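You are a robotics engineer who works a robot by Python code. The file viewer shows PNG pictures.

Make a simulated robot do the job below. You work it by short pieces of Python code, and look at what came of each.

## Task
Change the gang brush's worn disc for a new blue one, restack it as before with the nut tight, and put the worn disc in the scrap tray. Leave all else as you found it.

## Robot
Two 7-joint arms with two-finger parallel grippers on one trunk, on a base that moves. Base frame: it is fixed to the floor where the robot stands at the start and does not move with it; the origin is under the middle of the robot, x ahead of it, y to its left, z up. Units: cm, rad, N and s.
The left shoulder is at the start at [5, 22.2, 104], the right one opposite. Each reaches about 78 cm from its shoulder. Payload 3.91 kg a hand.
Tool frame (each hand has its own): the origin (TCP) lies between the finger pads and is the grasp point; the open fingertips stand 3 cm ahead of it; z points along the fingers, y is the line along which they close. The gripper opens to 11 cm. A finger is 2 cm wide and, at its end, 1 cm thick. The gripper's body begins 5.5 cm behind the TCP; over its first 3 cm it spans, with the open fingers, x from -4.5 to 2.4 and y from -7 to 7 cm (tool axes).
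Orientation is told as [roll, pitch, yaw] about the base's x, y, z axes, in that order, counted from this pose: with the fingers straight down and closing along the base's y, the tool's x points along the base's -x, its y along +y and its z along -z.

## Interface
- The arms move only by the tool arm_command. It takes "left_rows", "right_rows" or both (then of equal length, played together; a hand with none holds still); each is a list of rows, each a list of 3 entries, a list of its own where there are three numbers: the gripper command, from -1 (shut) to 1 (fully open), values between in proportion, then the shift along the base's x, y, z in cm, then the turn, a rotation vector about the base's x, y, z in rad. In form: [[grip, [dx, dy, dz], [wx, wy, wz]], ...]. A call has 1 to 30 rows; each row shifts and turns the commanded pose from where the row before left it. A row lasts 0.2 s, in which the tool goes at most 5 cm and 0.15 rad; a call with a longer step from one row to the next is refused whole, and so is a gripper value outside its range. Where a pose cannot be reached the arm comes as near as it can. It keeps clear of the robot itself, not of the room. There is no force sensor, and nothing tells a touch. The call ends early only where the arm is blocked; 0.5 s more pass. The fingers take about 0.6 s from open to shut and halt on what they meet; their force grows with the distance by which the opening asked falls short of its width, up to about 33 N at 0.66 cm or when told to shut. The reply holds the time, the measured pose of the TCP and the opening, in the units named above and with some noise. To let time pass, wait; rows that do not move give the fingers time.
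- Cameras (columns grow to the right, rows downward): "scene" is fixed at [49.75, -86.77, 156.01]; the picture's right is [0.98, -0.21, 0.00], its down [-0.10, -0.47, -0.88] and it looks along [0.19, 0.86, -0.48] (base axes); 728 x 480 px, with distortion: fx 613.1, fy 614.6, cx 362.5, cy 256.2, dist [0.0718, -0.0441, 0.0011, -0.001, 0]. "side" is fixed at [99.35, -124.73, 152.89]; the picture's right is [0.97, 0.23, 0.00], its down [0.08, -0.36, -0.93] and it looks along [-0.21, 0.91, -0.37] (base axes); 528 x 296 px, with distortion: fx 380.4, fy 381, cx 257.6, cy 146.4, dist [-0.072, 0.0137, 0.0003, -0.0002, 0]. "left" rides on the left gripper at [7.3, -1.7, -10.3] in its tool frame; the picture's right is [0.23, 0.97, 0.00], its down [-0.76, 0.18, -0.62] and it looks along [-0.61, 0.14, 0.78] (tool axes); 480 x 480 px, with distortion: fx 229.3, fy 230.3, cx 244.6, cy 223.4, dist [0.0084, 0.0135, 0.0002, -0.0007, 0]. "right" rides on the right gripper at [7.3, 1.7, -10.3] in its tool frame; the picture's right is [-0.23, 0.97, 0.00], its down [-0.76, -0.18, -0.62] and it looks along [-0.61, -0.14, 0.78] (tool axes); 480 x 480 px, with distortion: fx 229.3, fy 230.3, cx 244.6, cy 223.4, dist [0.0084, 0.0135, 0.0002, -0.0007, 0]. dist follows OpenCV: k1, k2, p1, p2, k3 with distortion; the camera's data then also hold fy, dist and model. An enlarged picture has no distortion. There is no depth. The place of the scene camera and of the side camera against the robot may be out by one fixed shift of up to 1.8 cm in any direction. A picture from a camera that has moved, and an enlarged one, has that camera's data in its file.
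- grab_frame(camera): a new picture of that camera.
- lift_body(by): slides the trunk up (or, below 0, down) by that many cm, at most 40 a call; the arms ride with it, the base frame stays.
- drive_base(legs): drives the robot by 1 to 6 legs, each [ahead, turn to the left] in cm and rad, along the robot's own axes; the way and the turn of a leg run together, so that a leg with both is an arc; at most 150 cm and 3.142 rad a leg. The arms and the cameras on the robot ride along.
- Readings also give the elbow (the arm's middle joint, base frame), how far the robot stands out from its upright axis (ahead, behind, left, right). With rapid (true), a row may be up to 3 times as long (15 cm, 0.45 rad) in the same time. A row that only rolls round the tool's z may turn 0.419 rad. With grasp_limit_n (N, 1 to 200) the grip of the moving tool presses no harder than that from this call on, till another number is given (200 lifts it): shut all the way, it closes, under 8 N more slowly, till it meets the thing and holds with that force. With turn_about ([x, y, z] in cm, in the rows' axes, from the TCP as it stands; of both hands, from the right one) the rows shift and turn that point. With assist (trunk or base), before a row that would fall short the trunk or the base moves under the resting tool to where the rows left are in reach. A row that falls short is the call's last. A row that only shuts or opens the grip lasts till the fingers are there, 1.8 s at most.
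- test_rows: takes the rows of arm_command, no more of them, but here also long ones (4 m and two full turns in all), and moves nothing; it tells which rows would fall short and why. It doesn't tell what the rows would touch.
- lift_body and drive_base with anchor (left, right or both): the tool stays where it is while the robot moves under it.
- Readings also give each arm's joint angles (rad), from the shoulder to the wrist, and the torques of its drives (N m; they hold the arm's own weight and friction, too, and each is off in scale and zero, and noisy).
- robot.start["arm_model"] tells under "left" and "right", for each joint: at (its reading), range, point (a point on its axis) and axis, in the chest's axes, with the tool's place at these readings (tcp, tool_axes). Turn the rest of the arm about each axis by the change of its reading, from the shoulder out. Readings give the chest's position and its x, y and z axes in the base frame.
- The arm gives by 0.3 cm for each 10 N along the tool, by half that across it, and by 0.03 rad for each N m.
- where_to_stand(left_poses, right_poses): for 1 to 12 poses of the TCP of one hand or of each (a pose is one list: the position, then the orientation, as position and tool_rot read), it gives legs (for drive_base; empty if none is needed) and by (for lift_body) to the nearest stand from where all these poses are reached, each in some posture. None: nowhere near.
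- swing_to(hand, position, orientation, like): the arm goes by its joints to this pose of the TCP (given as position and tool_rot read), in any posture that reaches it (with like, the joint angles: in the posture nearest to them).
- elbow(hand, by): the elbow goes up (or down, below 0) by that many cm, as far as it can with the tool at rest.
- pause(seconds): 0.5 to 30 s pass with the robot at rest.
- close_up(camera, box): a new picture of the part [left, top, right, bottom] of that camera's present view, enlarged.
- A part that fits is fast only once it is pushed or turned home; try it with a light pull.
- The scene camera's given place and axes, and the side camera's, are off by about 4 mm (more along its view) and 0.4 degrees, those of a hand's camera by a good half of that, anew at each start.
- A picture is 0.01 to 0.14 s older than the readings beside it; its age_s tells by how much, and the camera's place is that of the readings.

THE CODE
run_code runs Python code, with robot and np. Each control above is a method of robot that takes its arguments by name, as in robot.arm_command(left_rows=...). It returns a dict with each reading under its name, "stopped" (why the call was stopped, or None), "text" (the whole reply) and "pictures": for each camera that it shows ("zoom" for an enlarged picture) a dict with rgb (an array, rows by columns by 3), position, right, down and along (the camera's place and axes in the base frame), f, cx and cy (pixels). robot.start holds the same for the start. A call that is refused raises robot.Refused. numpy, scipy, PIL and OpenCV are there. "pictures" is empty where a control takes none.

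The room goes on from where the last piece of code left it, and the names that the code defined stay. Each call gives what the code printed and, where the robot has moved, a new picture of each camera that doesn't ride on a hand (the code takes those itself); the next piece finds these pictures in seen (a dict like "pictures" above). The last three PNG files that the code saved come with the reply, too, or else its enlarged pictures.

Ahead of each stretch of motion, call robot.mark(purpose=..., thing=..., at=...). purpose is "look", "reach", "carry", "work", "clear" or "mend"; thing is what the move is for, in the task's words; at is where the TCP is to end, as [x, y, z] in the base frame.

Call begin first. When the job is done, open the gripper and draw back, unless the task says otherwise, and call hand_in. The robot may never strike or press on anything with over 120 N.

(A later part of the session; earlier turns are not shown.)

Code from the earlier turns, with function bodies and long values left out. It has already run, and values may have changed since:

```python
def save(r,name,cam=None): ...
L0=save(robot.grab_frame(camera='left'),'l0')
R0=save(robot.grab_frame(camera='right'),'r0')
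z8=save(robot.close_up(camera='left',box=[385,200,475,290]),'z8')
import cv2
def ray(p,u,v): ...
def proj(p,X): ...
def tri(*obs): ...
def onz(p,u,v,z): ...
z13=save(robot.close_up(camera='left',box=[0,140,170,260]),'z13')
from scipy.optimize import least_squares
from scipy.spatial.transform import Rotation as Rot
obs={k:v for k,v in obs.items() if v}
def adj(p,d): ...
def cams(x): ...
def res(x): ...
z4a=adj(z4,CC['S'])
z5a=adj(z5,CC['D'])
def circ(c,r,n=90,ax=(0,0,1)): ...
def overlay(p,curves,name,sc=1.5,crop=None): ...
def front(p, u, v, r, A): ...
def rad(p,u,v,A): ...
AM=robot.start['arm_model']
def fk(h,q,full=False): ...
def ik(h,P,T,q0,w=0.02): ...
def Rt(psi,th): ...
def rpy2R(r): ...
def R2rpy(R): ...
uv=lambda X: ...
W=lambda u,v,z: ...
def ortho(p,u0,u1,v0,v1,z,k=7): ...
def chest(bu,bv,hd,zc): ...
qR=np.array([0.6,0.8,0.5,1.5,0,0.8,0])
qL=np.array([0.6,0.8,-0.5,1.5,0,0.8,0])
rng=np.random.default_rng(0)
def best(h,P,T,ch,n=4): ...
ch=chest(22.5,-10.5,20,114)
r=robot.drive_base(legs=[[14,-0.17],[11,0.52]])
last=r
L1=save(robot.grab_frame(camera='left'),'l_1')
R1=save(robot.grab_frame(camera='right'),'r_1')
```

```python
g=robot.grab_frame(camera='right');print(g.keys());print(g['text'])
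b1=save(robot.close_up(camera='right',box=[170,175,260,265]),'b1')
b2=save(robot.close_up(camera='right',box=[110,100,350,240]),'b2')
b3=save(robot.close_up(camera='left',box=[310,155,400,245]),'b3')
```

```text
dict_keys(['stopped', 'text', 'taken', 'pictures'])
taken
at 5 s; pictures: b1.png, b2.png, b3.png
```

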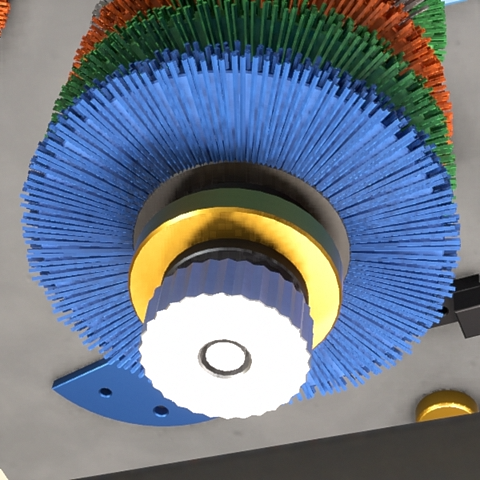

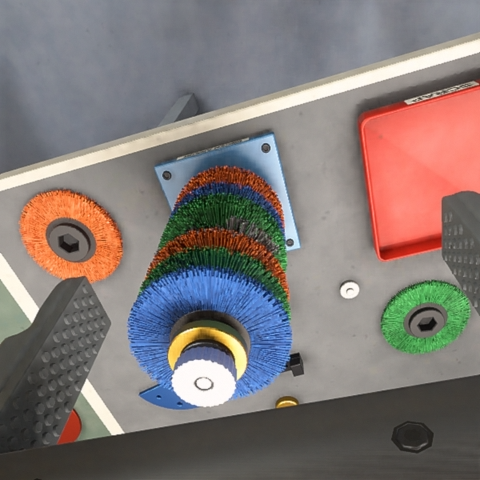

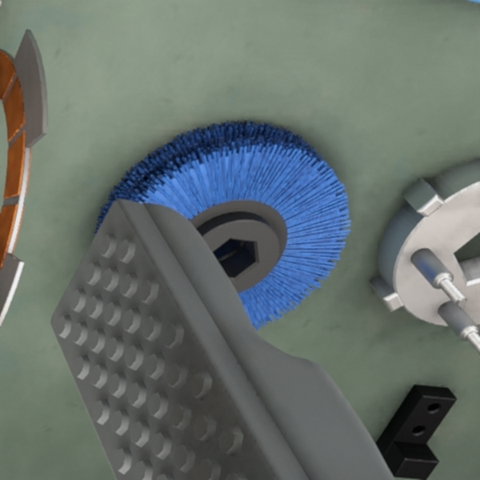

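```python
print(tri((b1,225,356),(z4a,375,60),(z5a,254,22)), onz(b1,225,356,116.7))
print('bolts',onz(b2,166,175,86.23),onz(b2,265,148,86.23),onz(b2,290,242,86.23),'white',onz(b2,350,292,86.11),'green',onz(b2,427,323,86.6),'orange',onz(b2,68,241,86.6))
print('blue',tri((b3,236,258),(z8,267,251)))
def P_(h,r=None): r=r or last; return np.array(r[h+'_position'],float)
def R_(h,r=None): r=r or last; return rpy2R(r[h+'_tool_rot'])
def G(gap): return float(np.clip(gap/11*2-1,-1,1))
CMD={h:[P_(h),R_(h),1.0] for h in('left','right')}
def show(r,hs=('right',)):
    print('t',r['time_s'],'stopped',r['stopped'])
    for h in hs:
        e=P_(h,r)-CMD[h][0];er=Rot.from_matrix(R_(h,r)@CMD[h][1].T).as_rotvec()
        print(h,P_(h,r),'err',e.round(2),er.round(3),'gap',r[h+'_finger_gap'],'\n  q',r[h+'_joint angles'],'tau',r[h+'_joint torques'],'elbow',r[h+'_elbow'],'chest z',r['chest position'][2])
def rows_from(h,poses,grips):
    p,R,_=CMD[h];rows=[]
    for (P,T),g in zip(poses,grips):
        rows.append([float(g),[float(x) for x in P-p],[float(x) for x in Rot.from_matrix(T@R.T).as_rotvec()]]);p,R=P,T
    return rows
def ease(n,k=0.25):
    # trapezoid-like profile, n steps
    t=(np.arange(n)+.5)/n;w=np.minimum(1,np.minimum(t,1-t)/k+.15);return np.cumsum(w)/w.sum()
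def line(h,P,n,rv=None,T=None,g=None,start=None):
    p,R,g0=start or CMD[h]
    if rv is None: rv=np.zeros(3) if T is None else Rot.from_matrix(T@R.T).as_rotvec()
    s=ease(n);g=g0 if g is None else g
    return [(p+(np.array(P)-p)*a,Rot.from_rotvec(np.array(rv)*a).as_matrix()@R) for a in s],[g0+(g-g0)*a for a in s]
LOG=[]
def play(plans,test=False,quiet=False,**kw):
    global last
    n=max(len(v[0]) for v in plans.values());args={}
    for h,(poses,grips) in plans.items():
        poses=list(poses)+[poses[-1]]*(n-len(poses));grips=list(grips)+[grips[-1]]*(n-len(grips))
        args[h+'_rows']=rows_from(h,poses,grips)
    if test:
        t=robot.test_rows(**args);print(t['text']);return t
    r=robot.arm_command(**args,**kw);last=r
    for h,(poses,grips) in plans.items(): CMD[h]=[poses[-1][0].copy(),poses[-1][1].copy(),grips[-1]]
    LOG.append(r)
    if not quiet or r['stopped']: show(r,tuple(plans))
    if r['stopped']: print(r['text'])
    return r
pl=line('right',[72.8,-10.3,124],15,rv=[0,0,-3.1],g=G(8))
play({'right':pl},test=True)
pl2=line('right',[72.8,-10.3,122],10,rv=[0,0,-2.0],start=[*pl[0][-1],pl[1][-1]])
play({'right':(pl[0]+pl2[0],pl[1]+pl2[1])},test=True)
```

```text
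(array([ 72.74, -10.55, 116.76]), [0.1, 0.05, 0.09]) [ 72.68 -10.61 116.7 ]
bolts [ 69.88 -18.44  86.23] [65.39 -7.63 86.23] [76.08 -3.02 86.23] white [82.26  6.29 86.11] green [85.45 18.19 86.6 ] orange [ 79.63 -30.45  86.6 ]
blue (array([68.51, 70.49, 88.95]), [0.08, 0.08])
every row is in reach
every row is in reach
at 5 s; pictures: scene, side
```

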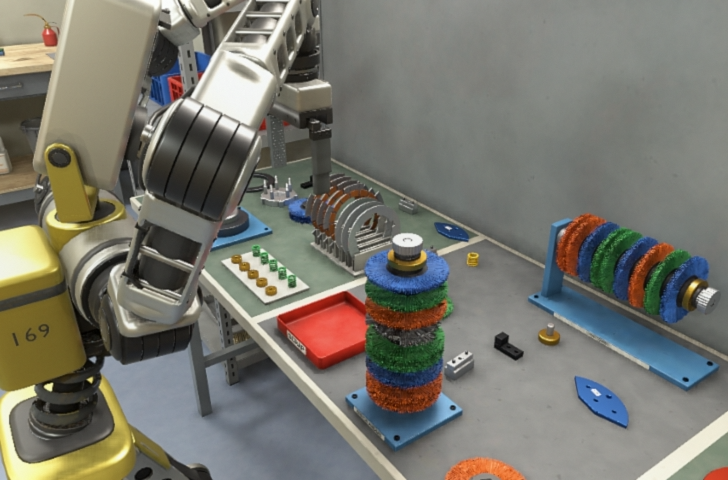

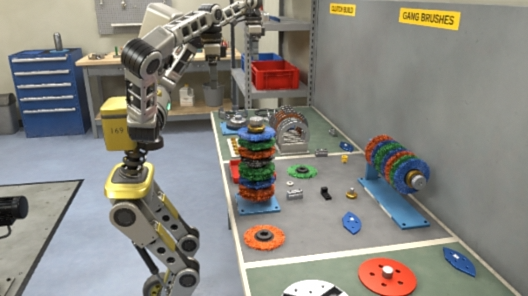

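```python
robot.mark(purpose='reach',thing='the nut',at=[72.75,-10.5,118.3])
pl=line('right',[72.75,-10.5,124],15,rv=[0,0,-3.1],g=G(8))
play({'right':pl},rapid=True)
R2=save(robot.grab_frame(camera='right'),'r_2')
def zoom_at(cam,X,half,name):
    p=robot.grab_frame(camera=cam)['pictures'][cam];u,v=proj(p,X)[0];H,Wd=p['rgb'].shape[:2]
    hw=half*Wd/H
    u=np.clip(u,hw,Wd-hw);v=np.clip(v,half,H-half)
    return save(robot.close_up(camera=cam,box=[int(u-hw),int(v-half),int(u+hw),int(v+half)]),name)
c2=zoom_at('right',[72.75,-10.5,115.5],60,'c2')
```

```text
t 8.2 stopped None
right [ 72.79 -10.79 124.  ] err [ 0.04 -0.29  0.  ] [-0.001 -0.     0.001] gap 8.07 
  q [-0.391, 2.484, 0.763, 1.452, -0.754, 1.775, 0.459] tau [7.32, 4.05, 3.77, -3.7, -0.01, 0.0, -0.08] elbow [53.73, -31.26, 135.97] chest z 113.97
at 8 s; pictures: scene, side, r_2.png, c2.png
```

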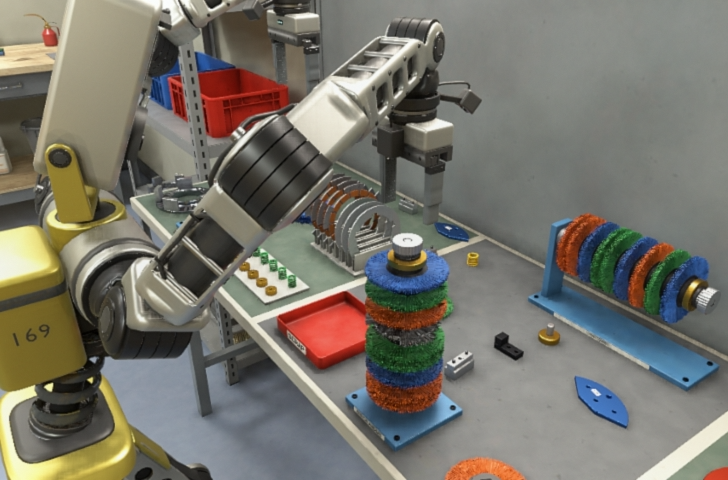

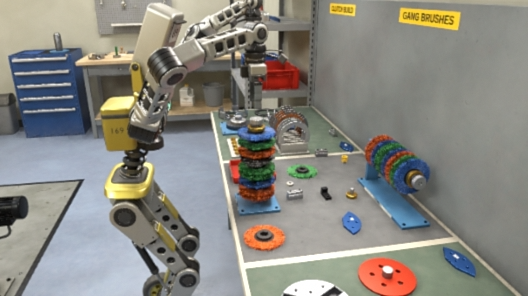

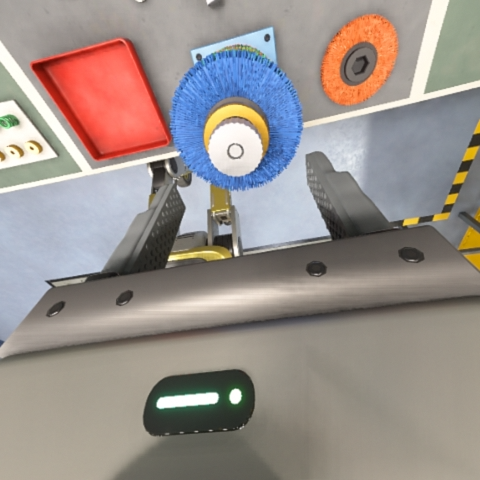

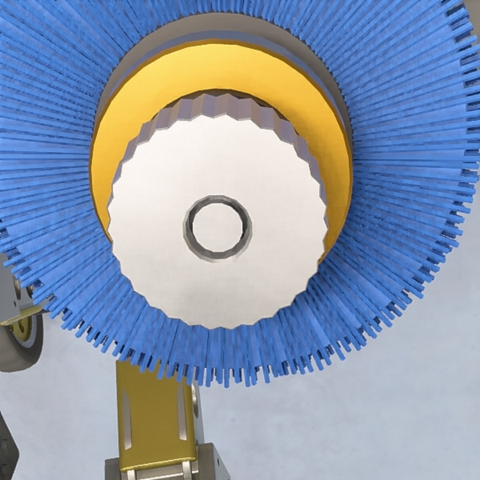

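```python
ps=[robot.grab_frame(camera='right')['pictures']['right'] for i in range(8)]
for p in ps: print(p['position'],p['along'],p['right'])
print(c2['position'],c2['along'])
print(tri((b1,225,356),(c2,218,226)),onz(c2,218,226,116.7))
print(onz(R2,267.5,37.5,86.23),onz(R2,198,56,86.23),onz(R2,360,66,86.6))
```

```text
[ 80.27  -9.39 134.28] [-0.615 -0.113 -0.781] [ 0.181 -0.984 -0.   ]
[ 80.27  -9.39 134.28] [-0.615 -0.113 -0.781] [ 0.181 -0.984 -0.   ]
[ 80.27  -9.39 134.28] [-0.615 -0.113 -0.781] [ 0.181 -0.984 -0.   ]
[ 80.27  -9.39 134.28] [-0.615 -0.113 -0.781] [ 0.181 -0.984 -0.   ]
[ 80.27  -9.39 134.28] [-0.615 -0.113 -0.781] [ 0.181 -0.984 -0.   ]
[ 80.27  -9.39 134.28] [-0.615 -0.113 -0.781] [ 0.181 -0.984 -0.   ]
[ 80.27  -9.39 134.28] [-0.615 -0.113 -0.781] [ 0.181 -0.984 -0.   ]
[ 80.27  -9.39 134.28] [-0.615 -0.113 -0.781] [ 0.181 -0.984 -0.   ]
[ 80.27  -9.39 134.28] [-0.615 -0.113 -0.781]
(array([ 73.22, -10.29, 116.14]), [0.35, 0.35]) [ 73.45  -9.92 116.7 ]
[ 80.9  -13.05  86.23] [76.46 -2.1  86.23] [ 80.05 -29.48  86.6 ]
at 8 s; pictures: none, as the robot has not moved
```

```python
f1=save(robot.close_up(camera='right',box=[130,165,210,245]),'f1')
f2=save(robot.close_up(camera='right',box=[285,140,365,220]),'f2')
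f3=save(robot.close_up(camera='right',box=[170,0,400,130]),'f3')
Pt,Tt=P_('right'),R_('right')
for s in(-1,1):
    for x in(-1,1):
        X=Pt+Tt@np.array([x,s*8.07/2,3]);print(s,x,proj(f1 if s<0 else f2,X))
def camtool(p,r,h):
    Pt,Tt=P_(h,r),R_(h,r)
    return Tt.T@(p['position']-Pt),Tt.T@np.stack([p['right'],p['down'],p['along']],1)
print(camtool(R2,last,'right'));print(camtool(R0,robot.start,'right'));print(camtool(L0,robot.start,'left'))
```

```text
-1 -1 [[376.996 276.305]]
-1 1 [[310.143 130.98 ]]
1 -1 [[138.107 289.376]]
1 1 [[126.016 120.463]]
(array([  7.393,   1.717, -10.295]), array([[-0.229, -0.761, -0.607],
       [ 0.974, -0.178, -0.143],
       [ 0.001, -0.623,  0.782]]))
(array([  7.161,   1.803, -10.152]), array([[-0.226, -0.762, -0.606],
       [ 0.974, -0.176, -0.141],
       [ 0.001, -0.623,  0.782]]))
(array([  7.249,  -1.68 , -10.423]), array([[ 0.23 , -0.762, -0.606],
       [ 0.973,  0.179,  0.144],
       [-0.001, -0.623,  0.782]]))
at 8 s; pictures: f1.png, f2.png, f3.png
```

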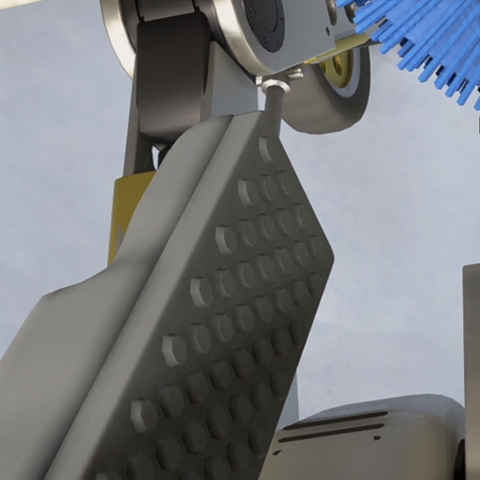

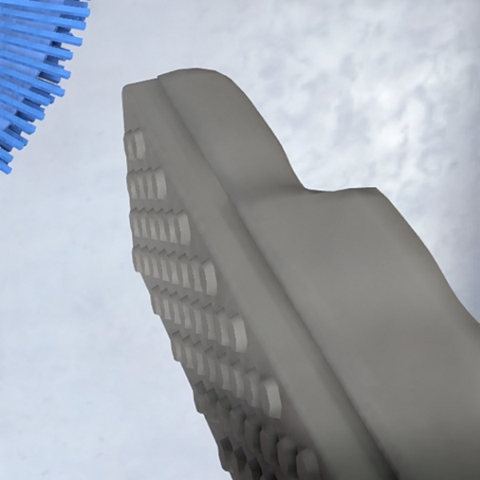

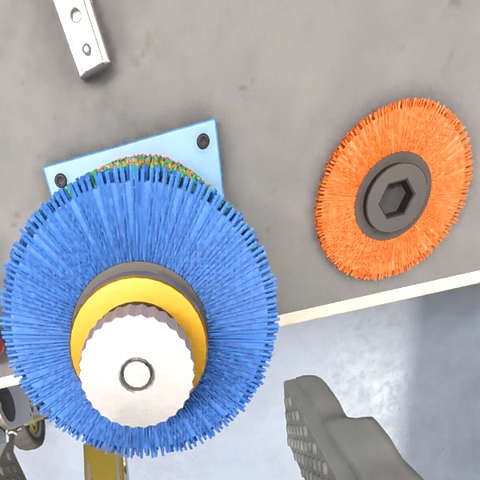

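```python
FR=[]  # hand frames
def addframe(h,p,r,cmd=None,**kw):
    FR.append(dict(h=h,p=p,P=P_(h,r),R=R_(h,r),gap=r[h+'_finger_gap'],cmd=None if cmd is None else (cmd[0].copy(),cmd[1].copy()),**kw));return len(FR)-1
iR2=addframe('right',R2,last,CMD['right'])
pl=line('right',[73.05,-10.15,121.5],11,rv=[0,0,-2.3],g=G(7))
play({'right':pl},rapid=True)
R3=save(robot.grab_frame(camera='right'),'r_3');iR3=addframe('right',R3,last,CMD['right'])
c3=zoom_at('right',[73,-10.3,116.5],60,'c3')
print(R3['position'],camtool(R3,last,'right')[0])
```

```text
t 10.8 stopped None
right [ 72.94 -10.22 121.34] err [-0.11 -0.07 -0.16] [-0.003 -0.001  0.004] gap 7.03 
  q [-0.36, 2.517, 0.644, 1.529, -0.712, 1.649, 2.737] tau [6.75, 4.57, 3.46, -4.29, 0.04, -0.04, 0.03] elbow [52.97, -30.34, 136.94] chest z 113.99
[ 69.07 -16.61 131.65] [  7.283   1.678 -10.308]
at 11 s; pictures: scene, side, r_3.png, c3.png
```

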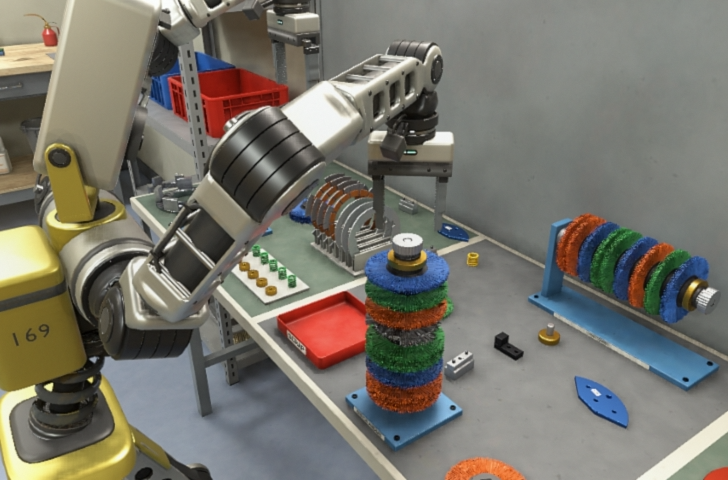

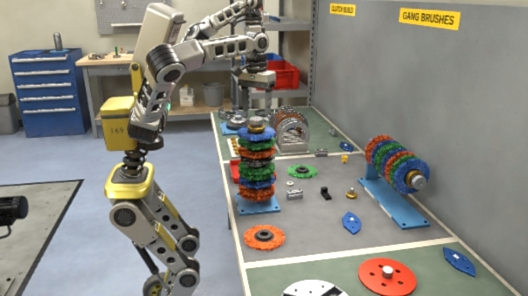

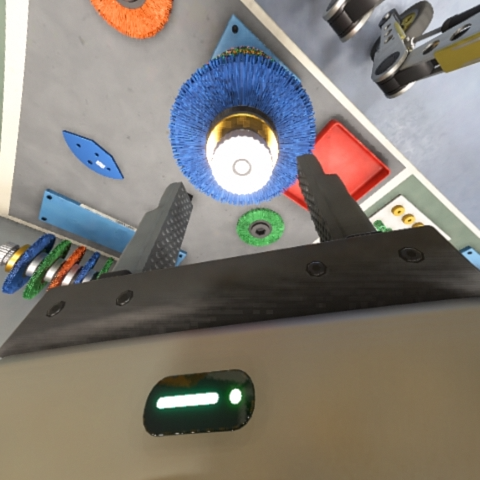

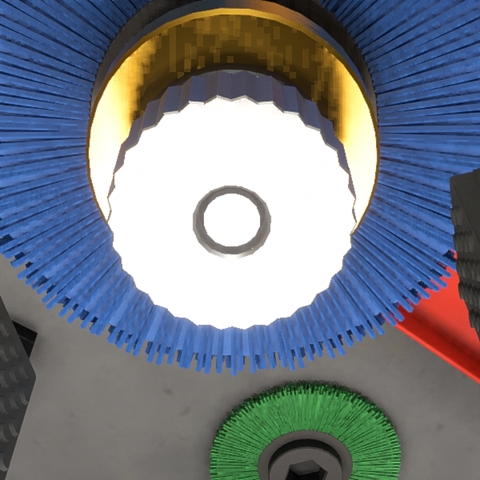

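```python
d1=save(robot.close_up(camera='right',box=[0,190,115,305]),'d1')
d2=save(robot.close_up(camera='right',box=[200,0,320,120]),'d2')
d3=save(robot.close_up(camera='right',box=[220,140,340,260]),'d3')
```

```text
at 11 s; pictures: d1.png, d2.png, d3.png
```

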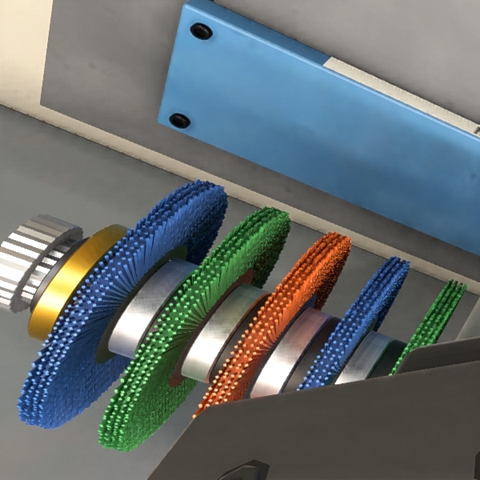

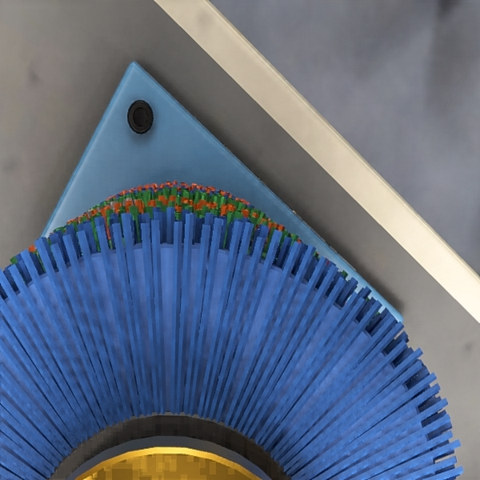

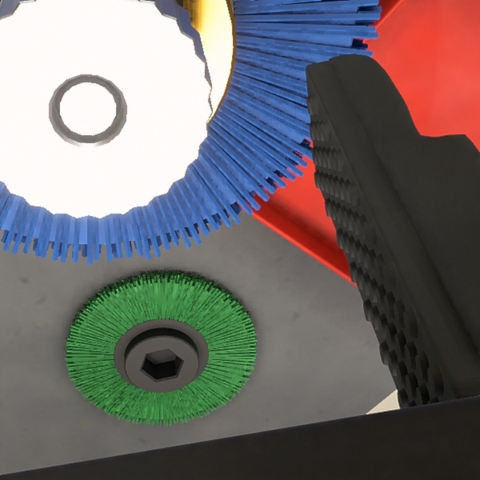

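```python
def mount(h):
    s=1 if h=='right' else -1
    al=np.array([-0.607,-0.142*s,0.782]);al/=np.linalg.norm(al)
    ri=np.array([-0.2278*s,0.9737,0]);ri-=al*(al@ri);ri/=np.linalg.norm(ri)
    return np.array([7.3,1.705*s,-10.3]),np.stack([ri,np.cross(al,ri),al],1)
def toolpose_from_pic(h,p):
    m,M=mount(h);C=np.stack([p['right'],p['down'],p['along']],1);u,_,vt=np.linalg.svd(C);C=u@vt
    R=C@M.T;return np.array(p['position'])-R@m,R
def handcam(h,p,P,R,he):
    m,M=mount(h);q=dict(p);q['position']=P+R@(m+he[:3])
    C=R@Rot.from_rotvec(he[3:]).as_matrix()@M
    q['right'],q['down'],q['along']=C.T;return q
iR1=addframe('right',R1,{'right_position':[58.15,-8.09,129.11],'right_tool_rot':[-0.001,-0.002,0.37],'right_finger_gap':11.0})
iL0=addframe('left',L0,robot.start)
iL1=addframe('left',L1,{'left_position':[62.49,29.46,132.15],'left_tool_rot':[0.001,-0.001,0.37],'left_finger_gap':11.0})
OB={k:[((iL0 if o[0]=='L' else o[0]),)+tuple(o[1:]) for o in v] for k,v in obs.items()}
def addob(k,*o): OB.setdefault(k,[]).append(o)
addob('nut',iR1,b1,225,356);addob('nut',iR2,c2,218,226);addob('nut',iR3,c3,231,221)
addob('bFR',iR1,b2,166,175);addob('bFL',iR1,b2,265,148);addob('bBL',iR1,b2,290,242);addob('white',iR1,b2,350,292);addob('green',iR1,b2,427,323);addob('orange',iR1,b2,68,241)
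addob('bBL',iL0,z13,426,275);addob('bBR',iR2,f3,203,141.5);addob('bBL',iR2,f3,60.5,180.5);addob('orange',iR2,f3,396,199);addob('dowel',iR2,f3,76,16)
addob('bFR',iR3,d2,139,117);addob('green',iR3,d3,162,365)
addob('blue',iL0,z8,267,251);addob('blue',iL1,b3,236,258)
addob('bBL',iL1,L1,62.5,37.5);addob('white',iL1,L1,109.5,101.5);addob('green',iL1,L1,155.5,145.5);addob('cb1',iL1,L1,415.5,60);addob('cb2',iL1,L1,371.5,144.5);addob('g0',iL1,L1,271.5,44);addob('g4',iL1,L1,357.5,67.5)
# finger corners: (frame, pic, side, xsign, u, v)
FO=[(iR2,f1,-1,1,268,113),(iR2,f1,-1,-1,334,260),(iR2,f2,1,1,123,88),(iR2,f2,1,-1,134,262),
    (iL1,b3,1,1,117,200),(iL1,b3,1,-1,51,321),(iL0,z13,-1,1,443,108),(iL0,z13,-1,-1,443,192)]
GROUPS=[['bFR','bBR','bFL','bBL'],['g0','g1','g2','g3','g4'],['cb1','cb2'],['green','orange'],['pl1','pl2','pl3']]
def framepose(f):
    P2,R2_=toolpose_from_pic(f['h'],f['p'])
    return (f['P']+P2)/2,Rot.from_matrix([f['R'],R2_]).mean().as_matrix()
def BAsolve(verbose=True):
    global HE,PT,FC,FP,FN
    names=[k for k in OB if len(OB[k])>1];nf=len(FR);base=[framepose(f) for f in FR]
    X0=np.array([tri(*[o[1:] for o in OB[k]])[0] for k in names])
    def unpack(x):
        fc={'S':x[3:9].copy(),'D':x[9:15].copy()};fc['S'][:3]+=x[:3];fc['D'][:3]+=x[:3]
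        he={'left':x[15:21],'right':x[21:27]};fp=x[27:30];fn=x[30:30+6*nf].reshape(-1,6);X=x[30+6*nf:].reshape(-1,3)
        return fc,he,fp,fn,X
    def pj(p,X):
        c=np.array([p['right'],p['down'],p['along']])@(X-p['position']);x,y=c[0]/c[2],c[1]/c[2]
        if 'dist' in p:
            k1,k2,p1,p2,k3=p['dist'];r2=x*x+y*y;s=1+k1*r2+k2*r2*r2
            x,y=x*s+2*p1*x*y+p2*(r2+2*x*x),y*s+p1*(r2+2*y*y)+2*p2*x*y
        return np.array([p['f']*x+p['cx'],p.get('fy',p['f'])*y+p['cy']])
    def res(x,det=False):
        fc,he,fp,fn,X=unpack(x)
        r=[x[:3]/1.0,x[3:6]/.3,x[6:9]/.005,x[9:12]/.3,x[12:15]/.005,x[15:18]/.18,x[18:21]/.004,x[21:24]/.18,x[24:27]/.004,fp/[.05,.15,.06],(fn/[.06,.06,.06,.0012,.0012,.0012]).ravel()]
        poses=[(b[0]+n[:3],Rot.from_rotvec(n[3:]).as_matrix()@b[1]) for b,n in zip(base,fn)]
        for i,k in enumerate(names):
            for cn,p,u,v in OB[k]:
                q=adj(p,fc[cn]) if isinstance(cn,str) else handcam(FR[cn]['h'],p,*poses[cn],he[FR[cn]['h']])
                e=pj(q,X[i])-[u,v];r.append(e/(0.6 if 'dist' in p else 1.5))
                if det and np.linalg.norm(r[-1])>2: print('  resid',k,cn,e.round(1))
        for i,p,s,xs,u,v in FO:
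            h=FR[i]['h'];q=handcam(h,p,np.zeros(3),np.eye(3),he[h])
            e=pj(q,np.array([xs*(1+fp[0]),s*(FR[i]['gap']/2+fp[1]),3+fp[2]]))-[u,v];r.append(e/(p['f']/400))
            if det: print('  finger',h,s,xs,e.round(1))
        Z=lambda k:X[names.index(k),2]
        for grp in GROUPS: r.append(np.array([(Z(k)-Z(grp[0]))/.03 for k in grp[1:]]))
        return np.concatenate(r)
    s=least_squares(res,np.r_[np.zeros(30+6*nf),X0.ravel()],loss='soft_l1',x_scale='jac',max_nfev=25)
    FC,HE,FP,FN,X=unpack(s.x);PT=dict(zip(names,X))
    if verbose:
        res(s.x,True);print('cost',s.cost,'HE',HE,'FP',FP,'FC',FC);print('FN',FN[:,:3].round(2).tolist())
        for k in names: print(k,PT[k],end='; ')
BAsolve()
```

```text
resid bFR D [-6.7 -0.2]
  resid cb2 4 [-1.4 -0.1]
  finger right -1 1 [-1.  -0.4]
  finger right -1 -1 [3.  0.2]
  finger right 1 1 [-1.   2.1]
  finger right 1 -1 [0.7 0.7]
  finger left 1 1 [ 0.5 -0.3]
  finger left 1 -1 [-0.6  1.9]
  finger left -1 1 [-0.5  0.2]
  finger left -1 -1 [-0.2 -0.4]
cost 42.365019225507055 HE {'left': array([-0.062, -0.072,  0.432,  0.   , -0.   , -0.   ]), 'right': array([-0.514,  0.09 ,  0.484, -0.003,  0.005,  0.001])} FP [-0.038  0.046  0.118] FC {'S': array([ 0.253,  0.652,  0.825, -0.002,  0.003,  0.003]), 'D': array([ 0.281,  0.041,  0.366, -0.005, -0.   , -0.002])}
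FN [[0.02, -0.03, 0.0], [0.05, -0.03, -0.02], [-0.04, 0.0, -0.03], [-0.23, -0.0, -0.08], [0.03, 0.07, -0.0]]
bFR [ 69.942 -18.053  85.392]; bBR [ 80.758 -13.507  85.391]; bFL [65.39  -7.347 85.387]; nut [ 72.986 -10.278 115.878]; green [85.63 18.73 85.78]; orange [ 79.868 -30.023  85.782]; white [82.388  6.816 85.061]; cb1 [40.007 56.697 83.851]; cb2 [55.789 63.572 83.849]; dowel [85.629 -3.319 86.896]; tape [49.621 22.962 83.363]; pl1 [52.641 26.871 83.823]; pl2 [62.897 31.2   83.826]; pl3 [43.751 48.576 83.82 ]; g0 [54.334 30.357 85.152]; g1 [52.648 34.551 85.154]; g2 [50.942 38.876 85.153]; g3 [49.238 43.077 85.15 ]; g4 [47.339 47.096 85.15 ]; bBL [76.184 -2.629 85.394]; blue [69.077 72.072 87.029];
at 11 s; pictures: none, as the robot has not moved
```

```python
po,gr=line('right',[73.03,-10.17,117.45],5,g=G(5.6))
po+=[po[-1]];gr+=[-1]
play({'right':(po,gr)})
R4=save(robot.grab_frame(camera='right'),'r_4');iR4=addframe('right',R4,last,CMD['right'])
c4=zoom_at('right',[73,-10.3,116],60,'c4')
s4=zoom_at('scene',[73,-10.3,115],40,'s4')
print(toolpose_from_pic('right',R4)[0])
```

```text
t 12.9 stopped None
right [ 72.97 -10.12 117.29] err [-0.06  0.05 -0.16] [-0.004  0.     0.004] gap 4.33 
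  q [-0.375, 2.484, 0.602, 1.642, -0.747, 1.539, 2.77] tau [7.22, 4.26, 3.56, -4.84, -0.37, -0.25, -0.02] elbow [53.75, -31.17, 135.61] chest z 113.99
[ 73.05  -10.189 117.397]
at 13 s; pictures: scene, side, r_4.png, c4.png, s4.png
```

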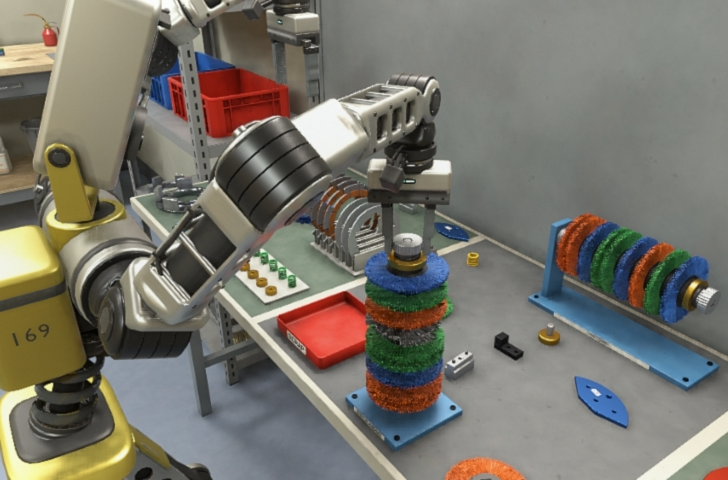

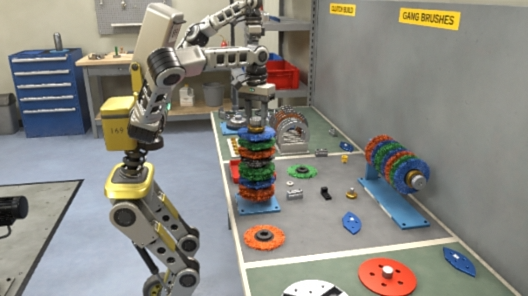

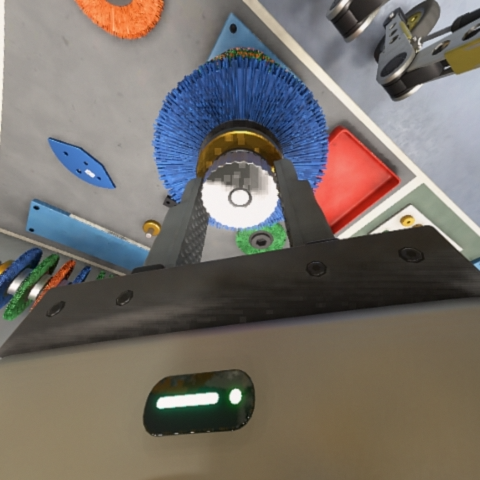

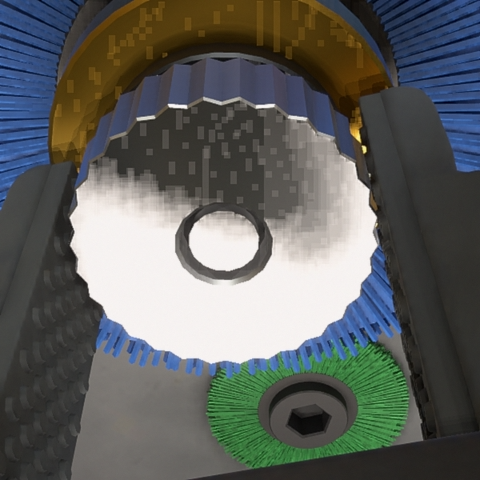

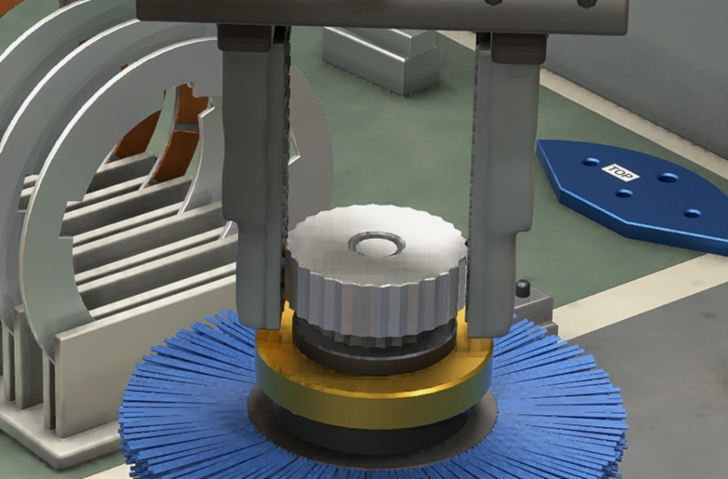

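```python
addob('nut',iR4,c4,224,242)
def rollrows(h,angs,dz=0,g=None):
    p,R,g0=CMD[h];g=g0 if g is None else g;c=np.cumsum(angs)
    return [(p+np.array([0,0,dz*a/c[-1]]),Rot.from_rotvec(-R[:,2]*a).as_matrix()@R) for a in c],[g]*len(c)
robot.mark(purpose='work',thing='the nut: unscrew it',at=[73.0,-10.2,117.5])
play({'right':rollrows('right',[.04,.08,.12,.15])})
c5=zoom_at('right',[73,-10.3,116],60,'c5')
s5=zoom_at('scene',[73,-10.3,115],40,'s5')
```

```text
t 14.1 stopped None
right [ 72.96 -10.03 117.35] err [-0.07  0.14 -0.1 ] [ 0.002  0.005 -0.008] gap 4.32 
  q [-0.417, 2.431, 0.684, 1.644, -0.798, 1.581, 2.429] tau [7.17, 4.11, 4.19, -4.66, -0.46, -0.2, -0.28] elbow [54.45, -32.35, 134.52] chest z 113.96
at 14 s; pictures: scene, side, c5.png, s5.png
```

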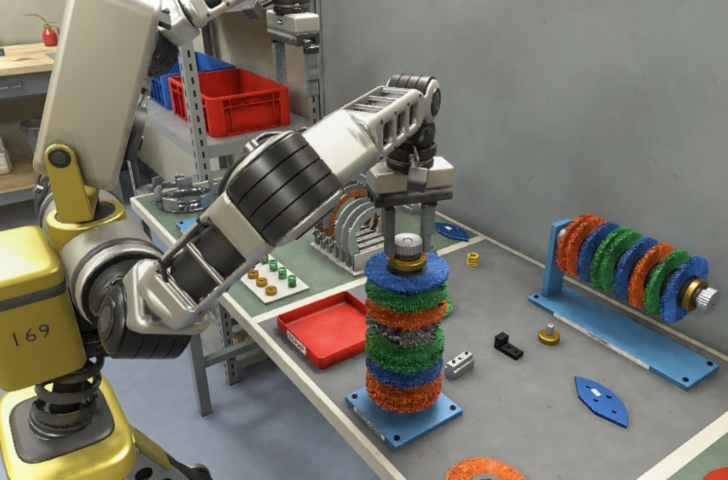

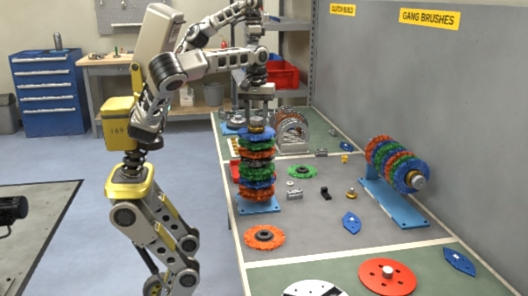

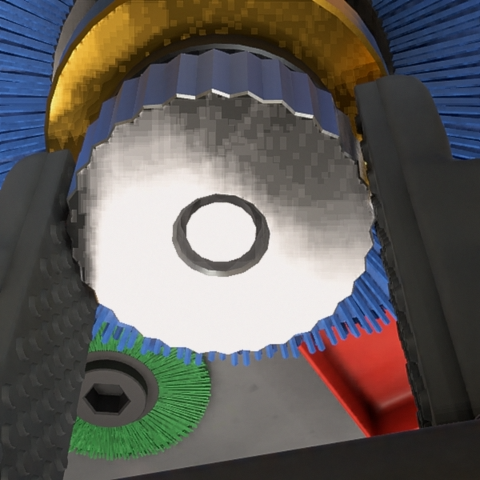

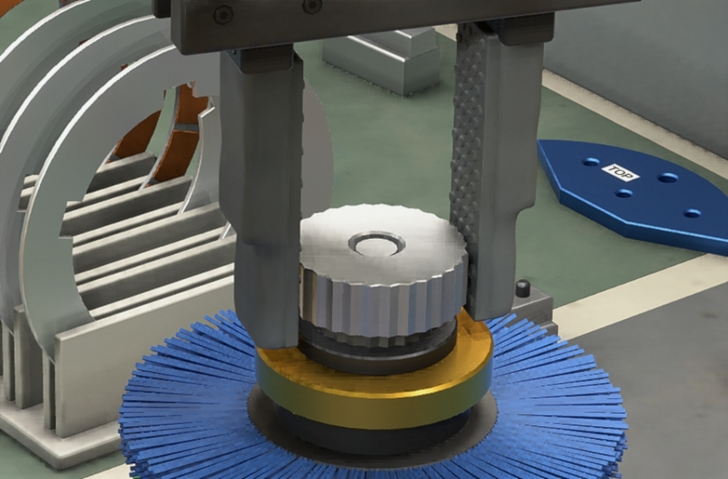

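```python
def stroke(tot,mx=0.36):
    n=int(np.ceil(abs(tot)/mx/0.82))+0
    s=np.diff(np.r_[0,ease(n,.2)])*tot
    while np.abs(s).max()>0.41:
        n+=1;s=np.diff(np.r_[0,ease(n,.2)])*tot
    return s
TURN=0.39
s=stroke(5.2);print(s)
play({'right':rollrows('right',s,dz=0.15)},rapid=True);TURN+=5.2
R6=save(robot.grab_frame(camera='right'),'r_6')
c6=zoom_at('right',[73,-10.3,116],60,'c6')
s6=zoom_at('scene',[73,-10.3,115],40,'s6')
```

```text
[0.098 0.191 0.285 0.338 0.338 0.338 0.338 0.338 0.338 0.338 0.338 0.338 0.338 0.338 0.338 0.285 0.191 0.098]
t 18.0 stopped None
right [ 72.94 -10.14 117.46] err [-0.09  0.03 -0.14] [-0.001  0.002  0.001] gap 4.32 
  q [-0.74, 2.265, 1.189, 1.641, -1.04, 1.813, -2.606] tau [7.51, 3.68, 4.53, -3.35, -0.48, -0.22, -0.1] elbow [58.95, -33.94, 128.52] chest z 114.06
at 18 s; pictures: scene, side, r_6.png, c6.png, s6.png
```

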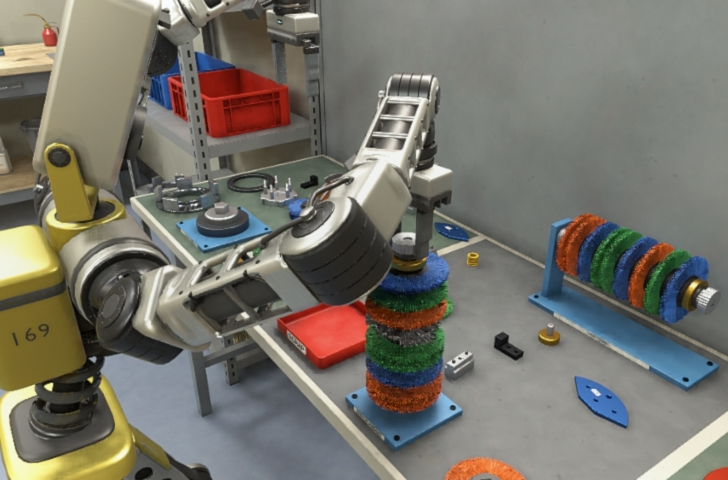

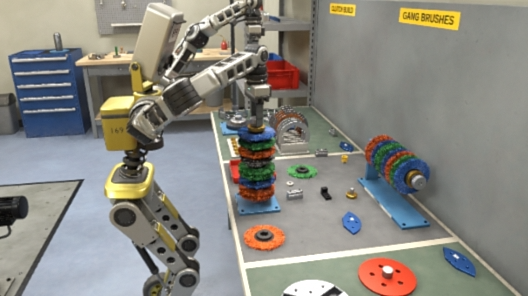

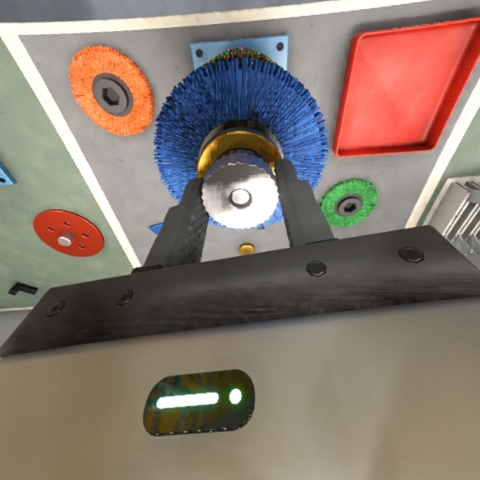

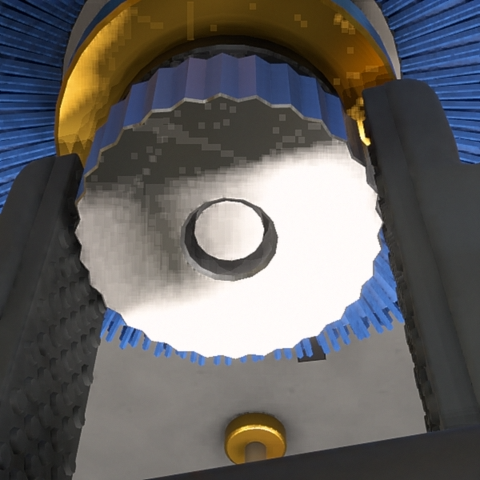

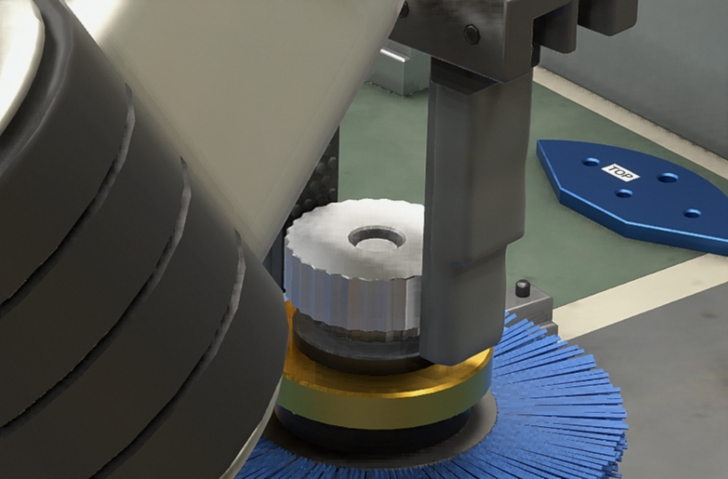

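```python
def shift_est(a,b,box):
    l,t,r,bt=box;A_=cv2.cvtColor(a['rgb'],cv2.COLOR_RGB2GRAY).astype(np.float32);B_=cv2.cvtColor(b['rgb'],cv2.COLOR_RGB2GRAY).astype(np.float32)
    m=cv2.matchTemplate(B_,A_[t:bt,l:r],cv2.TM_CCOEFF_NORMED);y,x=np.unravel_index(m.argmax(),m.shape);return x-l,y-t,round(float(m.max()),2)
print(shift_est(s4,s6,(340,222,412,262)),shift_est(s4,s6,(320,352,410,385)))
iR6=addframe('right',R6,last,CMD['right'])
def regrip(tot,gopen=5.8):
    p,R,_=CMD['right'];po,gr=rollrows('right',stroke(tot,0.41),g=G(gopen))
    return [(p,R)]+po+[po[-1]],[G(gopen)]+gr+[-1]
pl=regrip(-5.6);print(len(pl[0]))
play({'right':pl},rapid=True)
play({'right':rollrows('right',stroke(5.6),dz=0.35)},rapid=True);TURN+=5.6
c7=zoom_at('right',[73,-10.3,116],60,'c7')
s7=zoom_at('scene',[73,-10.3,115],40,'s7')
print(shift_est(s4,s7,(340,222,412,262)))
```

```text
(np.int64(275), np.int64(-184), 0.69) (np.int64(-9), np.int64(82), 0.68)
19
t 22.7 stopped None
right [ 72.98 -10.09 117.65] err [-0.05  0.08  0.05] [ 0.     0.006 -0.   ] gap 4.33 
  q [-0.384, 2.473, 0.621, 1.632, -0.75, 1.559, 2.784] tau [7.29, 4.29, 3.26, -4.96, -0.68, -0.63, 0.07] elbow [53.63, -31.66, 135.66] chest z 113.98
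t 26.9 stopped None
right [ 72.97 -10.2  117.83] err [-0.06 -0.03 -0.12] [0.002 0.003 0.005] gap 4.33 
  q [-0.738, 2.269, 1.196, 1.63, -1.035, 1.824, -2.611] tau [7.95, 4.47, 4.86, -4.07, -0.41, -0.23, -0.01] elbow [58.67, -34.07, 128.8] chest z 114.01
(np.int64(275), np.int64(-183), 0.7)
at 27 s; pictures: scene, side, c7.png, s7.png
```

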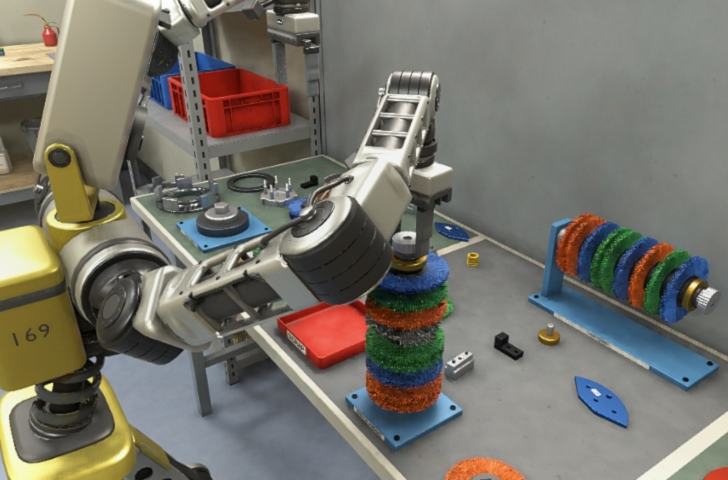

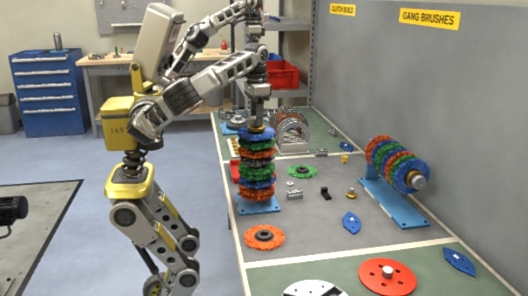

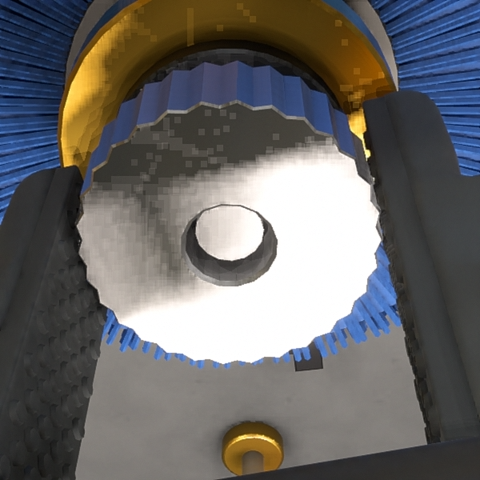

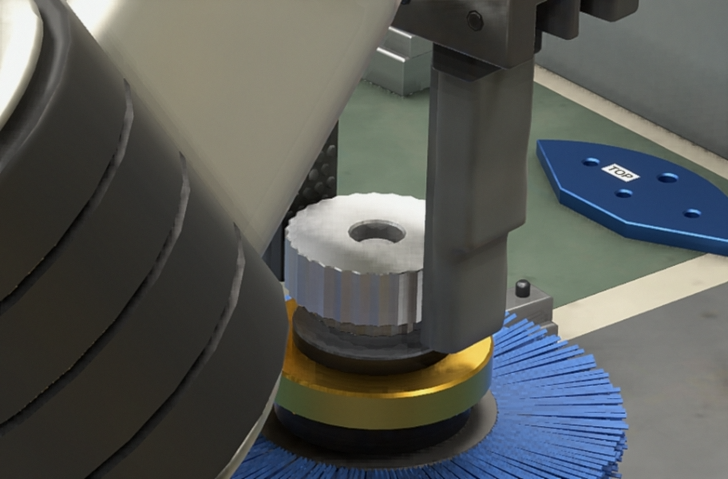

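```python
def regrip(tot,gopen=5.8,dz=0):
    p,R,_=CMD['right'];po,gr=rollrows('right',stroke(tot,0.41),g=G(gopen),dz=dz)
    return [(p,R)]+po+[po[-1]],[G(gopen)]+gr+[-1]
def nut_rise(a,b):
    A_=cv2.cvtColor(a['rgb'],cv2.COLOR_RGB2GRAY).astype(np.float32);B_=cv2.cvtColor(b['rgb'],cv2.COLOR_RGB2GRAY).astype(np.float32)
    m=cv2.matchTemplate(B_[120:270,335:420],A_[212:252,342:412],cv2.TM_CCOEFF_NORMED);y,x=np.unravel_index(m.argmax(),m.shape)
    return int(x-7),int(92-y),round(float(m.max()),2)
play({'right':regrip(-5.6,dz=-0.2)},rapid=True)
play({'right':rollrows('right',stroke(5.6),dz=0.4)},rapid=True);TURN+=5.6
c8=zoom_at('right',[73,-10.3,116],60,'c8')
s8=zoom_at('scene',[73,-10.3,115],40,'s8')
print(TURN/6.283,nut_rise(s7,s8))
```

```text
t 31.7 stopped None
right [ 72.85 -10.07 117.79] err [-0.18  0.1   0.04] [-0.003  0.004 -0.005] gap 4.35 
  q [-0.382, 2.477, 0.62, 1.63, -0.749, 1.559, 2.789] tau [7.36, 4.36, 3.37, -5.31, -0.65, -0.62, 0.08] elbow [53.72, -31.61, 135.54] chest z 113.99
t 35.9 stopped None
right [ 72.84 -10.05 117.93] err [-0.19  0.12 -0.22] [-0.002  0.002 -0.003] gap 4.35 
  q [-0.71, 2.279, 1.157, 1.627, -1.019, 1.812, -2.613] tau [8.6, 3.9, 5.24, -4.14, -0.47, -0.18, -0.1] elbow [58.7, -33.87, 128.91] chest z 113.98
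2.6722903071780992 (0, 5, 0.88)
at 36 s; pictures: scene, side, c8.png, s8.png
```

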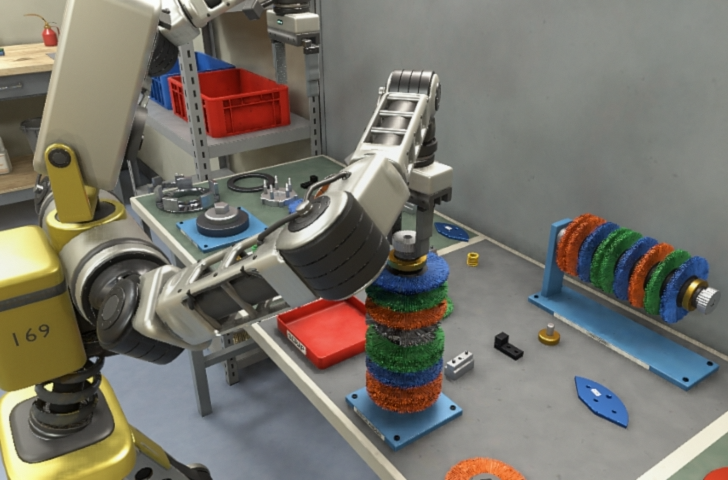

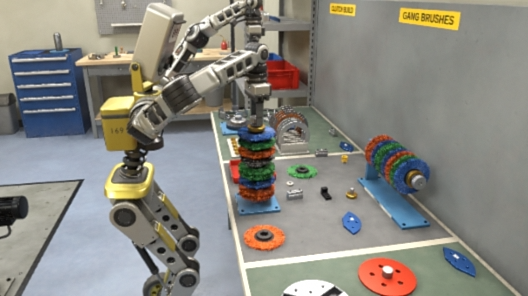

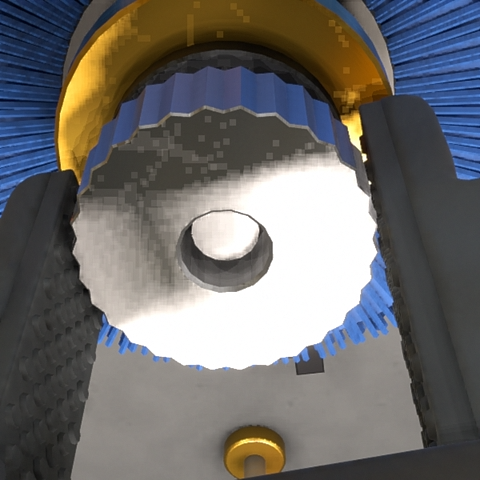

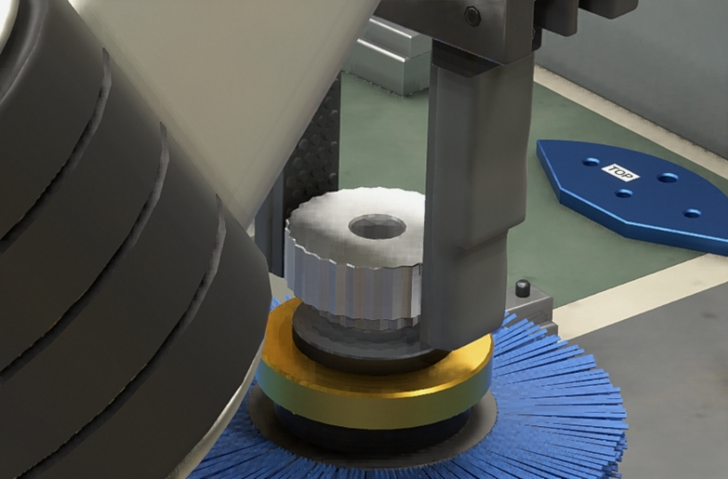

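```python
def fixed_zoom(name): return save(robot.close_up(camera='scene',box=S4BOX),name)
p=robot.grab_frame(camera='scene')['pictures']['scene'];u,v=proj(p,[73,-10.3,115])[0];hw=40*728/480;S4BOX=[int(u-hw),int(v-40),int(u+hw),int(v+40)]
nut_y=226
def nut_rise(a,b,y):
    A_=cv2.cvtColor(a['rgb'],cv2.COLOR_RGB2GRAY).astype(np.float32);B_=cv2.cvtColor(b['rgb'],cv2.COLOR_RGB2GRAY).astype(np.float32)
    m=cv2.matchTemplate(B_[y-50:y+25,332:422],A_[y-20:y+20,342:412],cv2.TM_CCOEFF_NORMED);yy,x=np.unravel_index(m.argmax(),m.shape)
    return int(x-10),int(30-yy),round(float(m.max()),2)
sp=s8
for i in range(3):
    play({'right':regrip(-5.6,dz=-0.25)},rapid=True,quiet=True)
    r=play({'right':rollrows('right',stroke(5.6),dz=0.4)},rapid=True);TURN+=5.6
    sn=fixed_zoom('s9');d=nut_rise(sp,sn,nut_y);nut_y-=d[1];sp=sn
    print(round(TURN/6.283,2),d)
    if r['stopped'] or not(4<=d[1]<=7) or abs(d[0])>1: break
c9=zoom_at('right',[73,-10.3,116.5],60,'c9')
```

```text
t 44.8 stopped None
right [ 72.88 -10.14 117.99] err [-0.15  0.03 -0.31] [-0.003  0.002 -0.002] gap 4.32 
  q [-0.737, 2.272, 1.199, 1.627, -1.037, 1.829, -2.604] tau [7.46, 4.05, 4.53, -3.43, -0.43, -0.04, -0.08] elbow [58.98, -33.89, 128.53] chest z 114.01
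3.56 (0, 6, 0.99)
t 53.8 stopped None
right [ 73.09 -10.16 118.16] err [ 0.06  0.01 -0.29] [-0.001  0.003 -0.002] gap 4.28 
  q [-0.709, 2.283, 1.155, 1.621, -1.018, 1.81, -2.618] tau [8.27, 4.59, 4.77, -3.75, -0.46, -0.27, -0.05] elbow [58.23, -33.93, 129.47] chest z 113.93
4.45 (3, 10, 0.97)
at 54 s; pictures: scene, side, s9.png, c9.png
```

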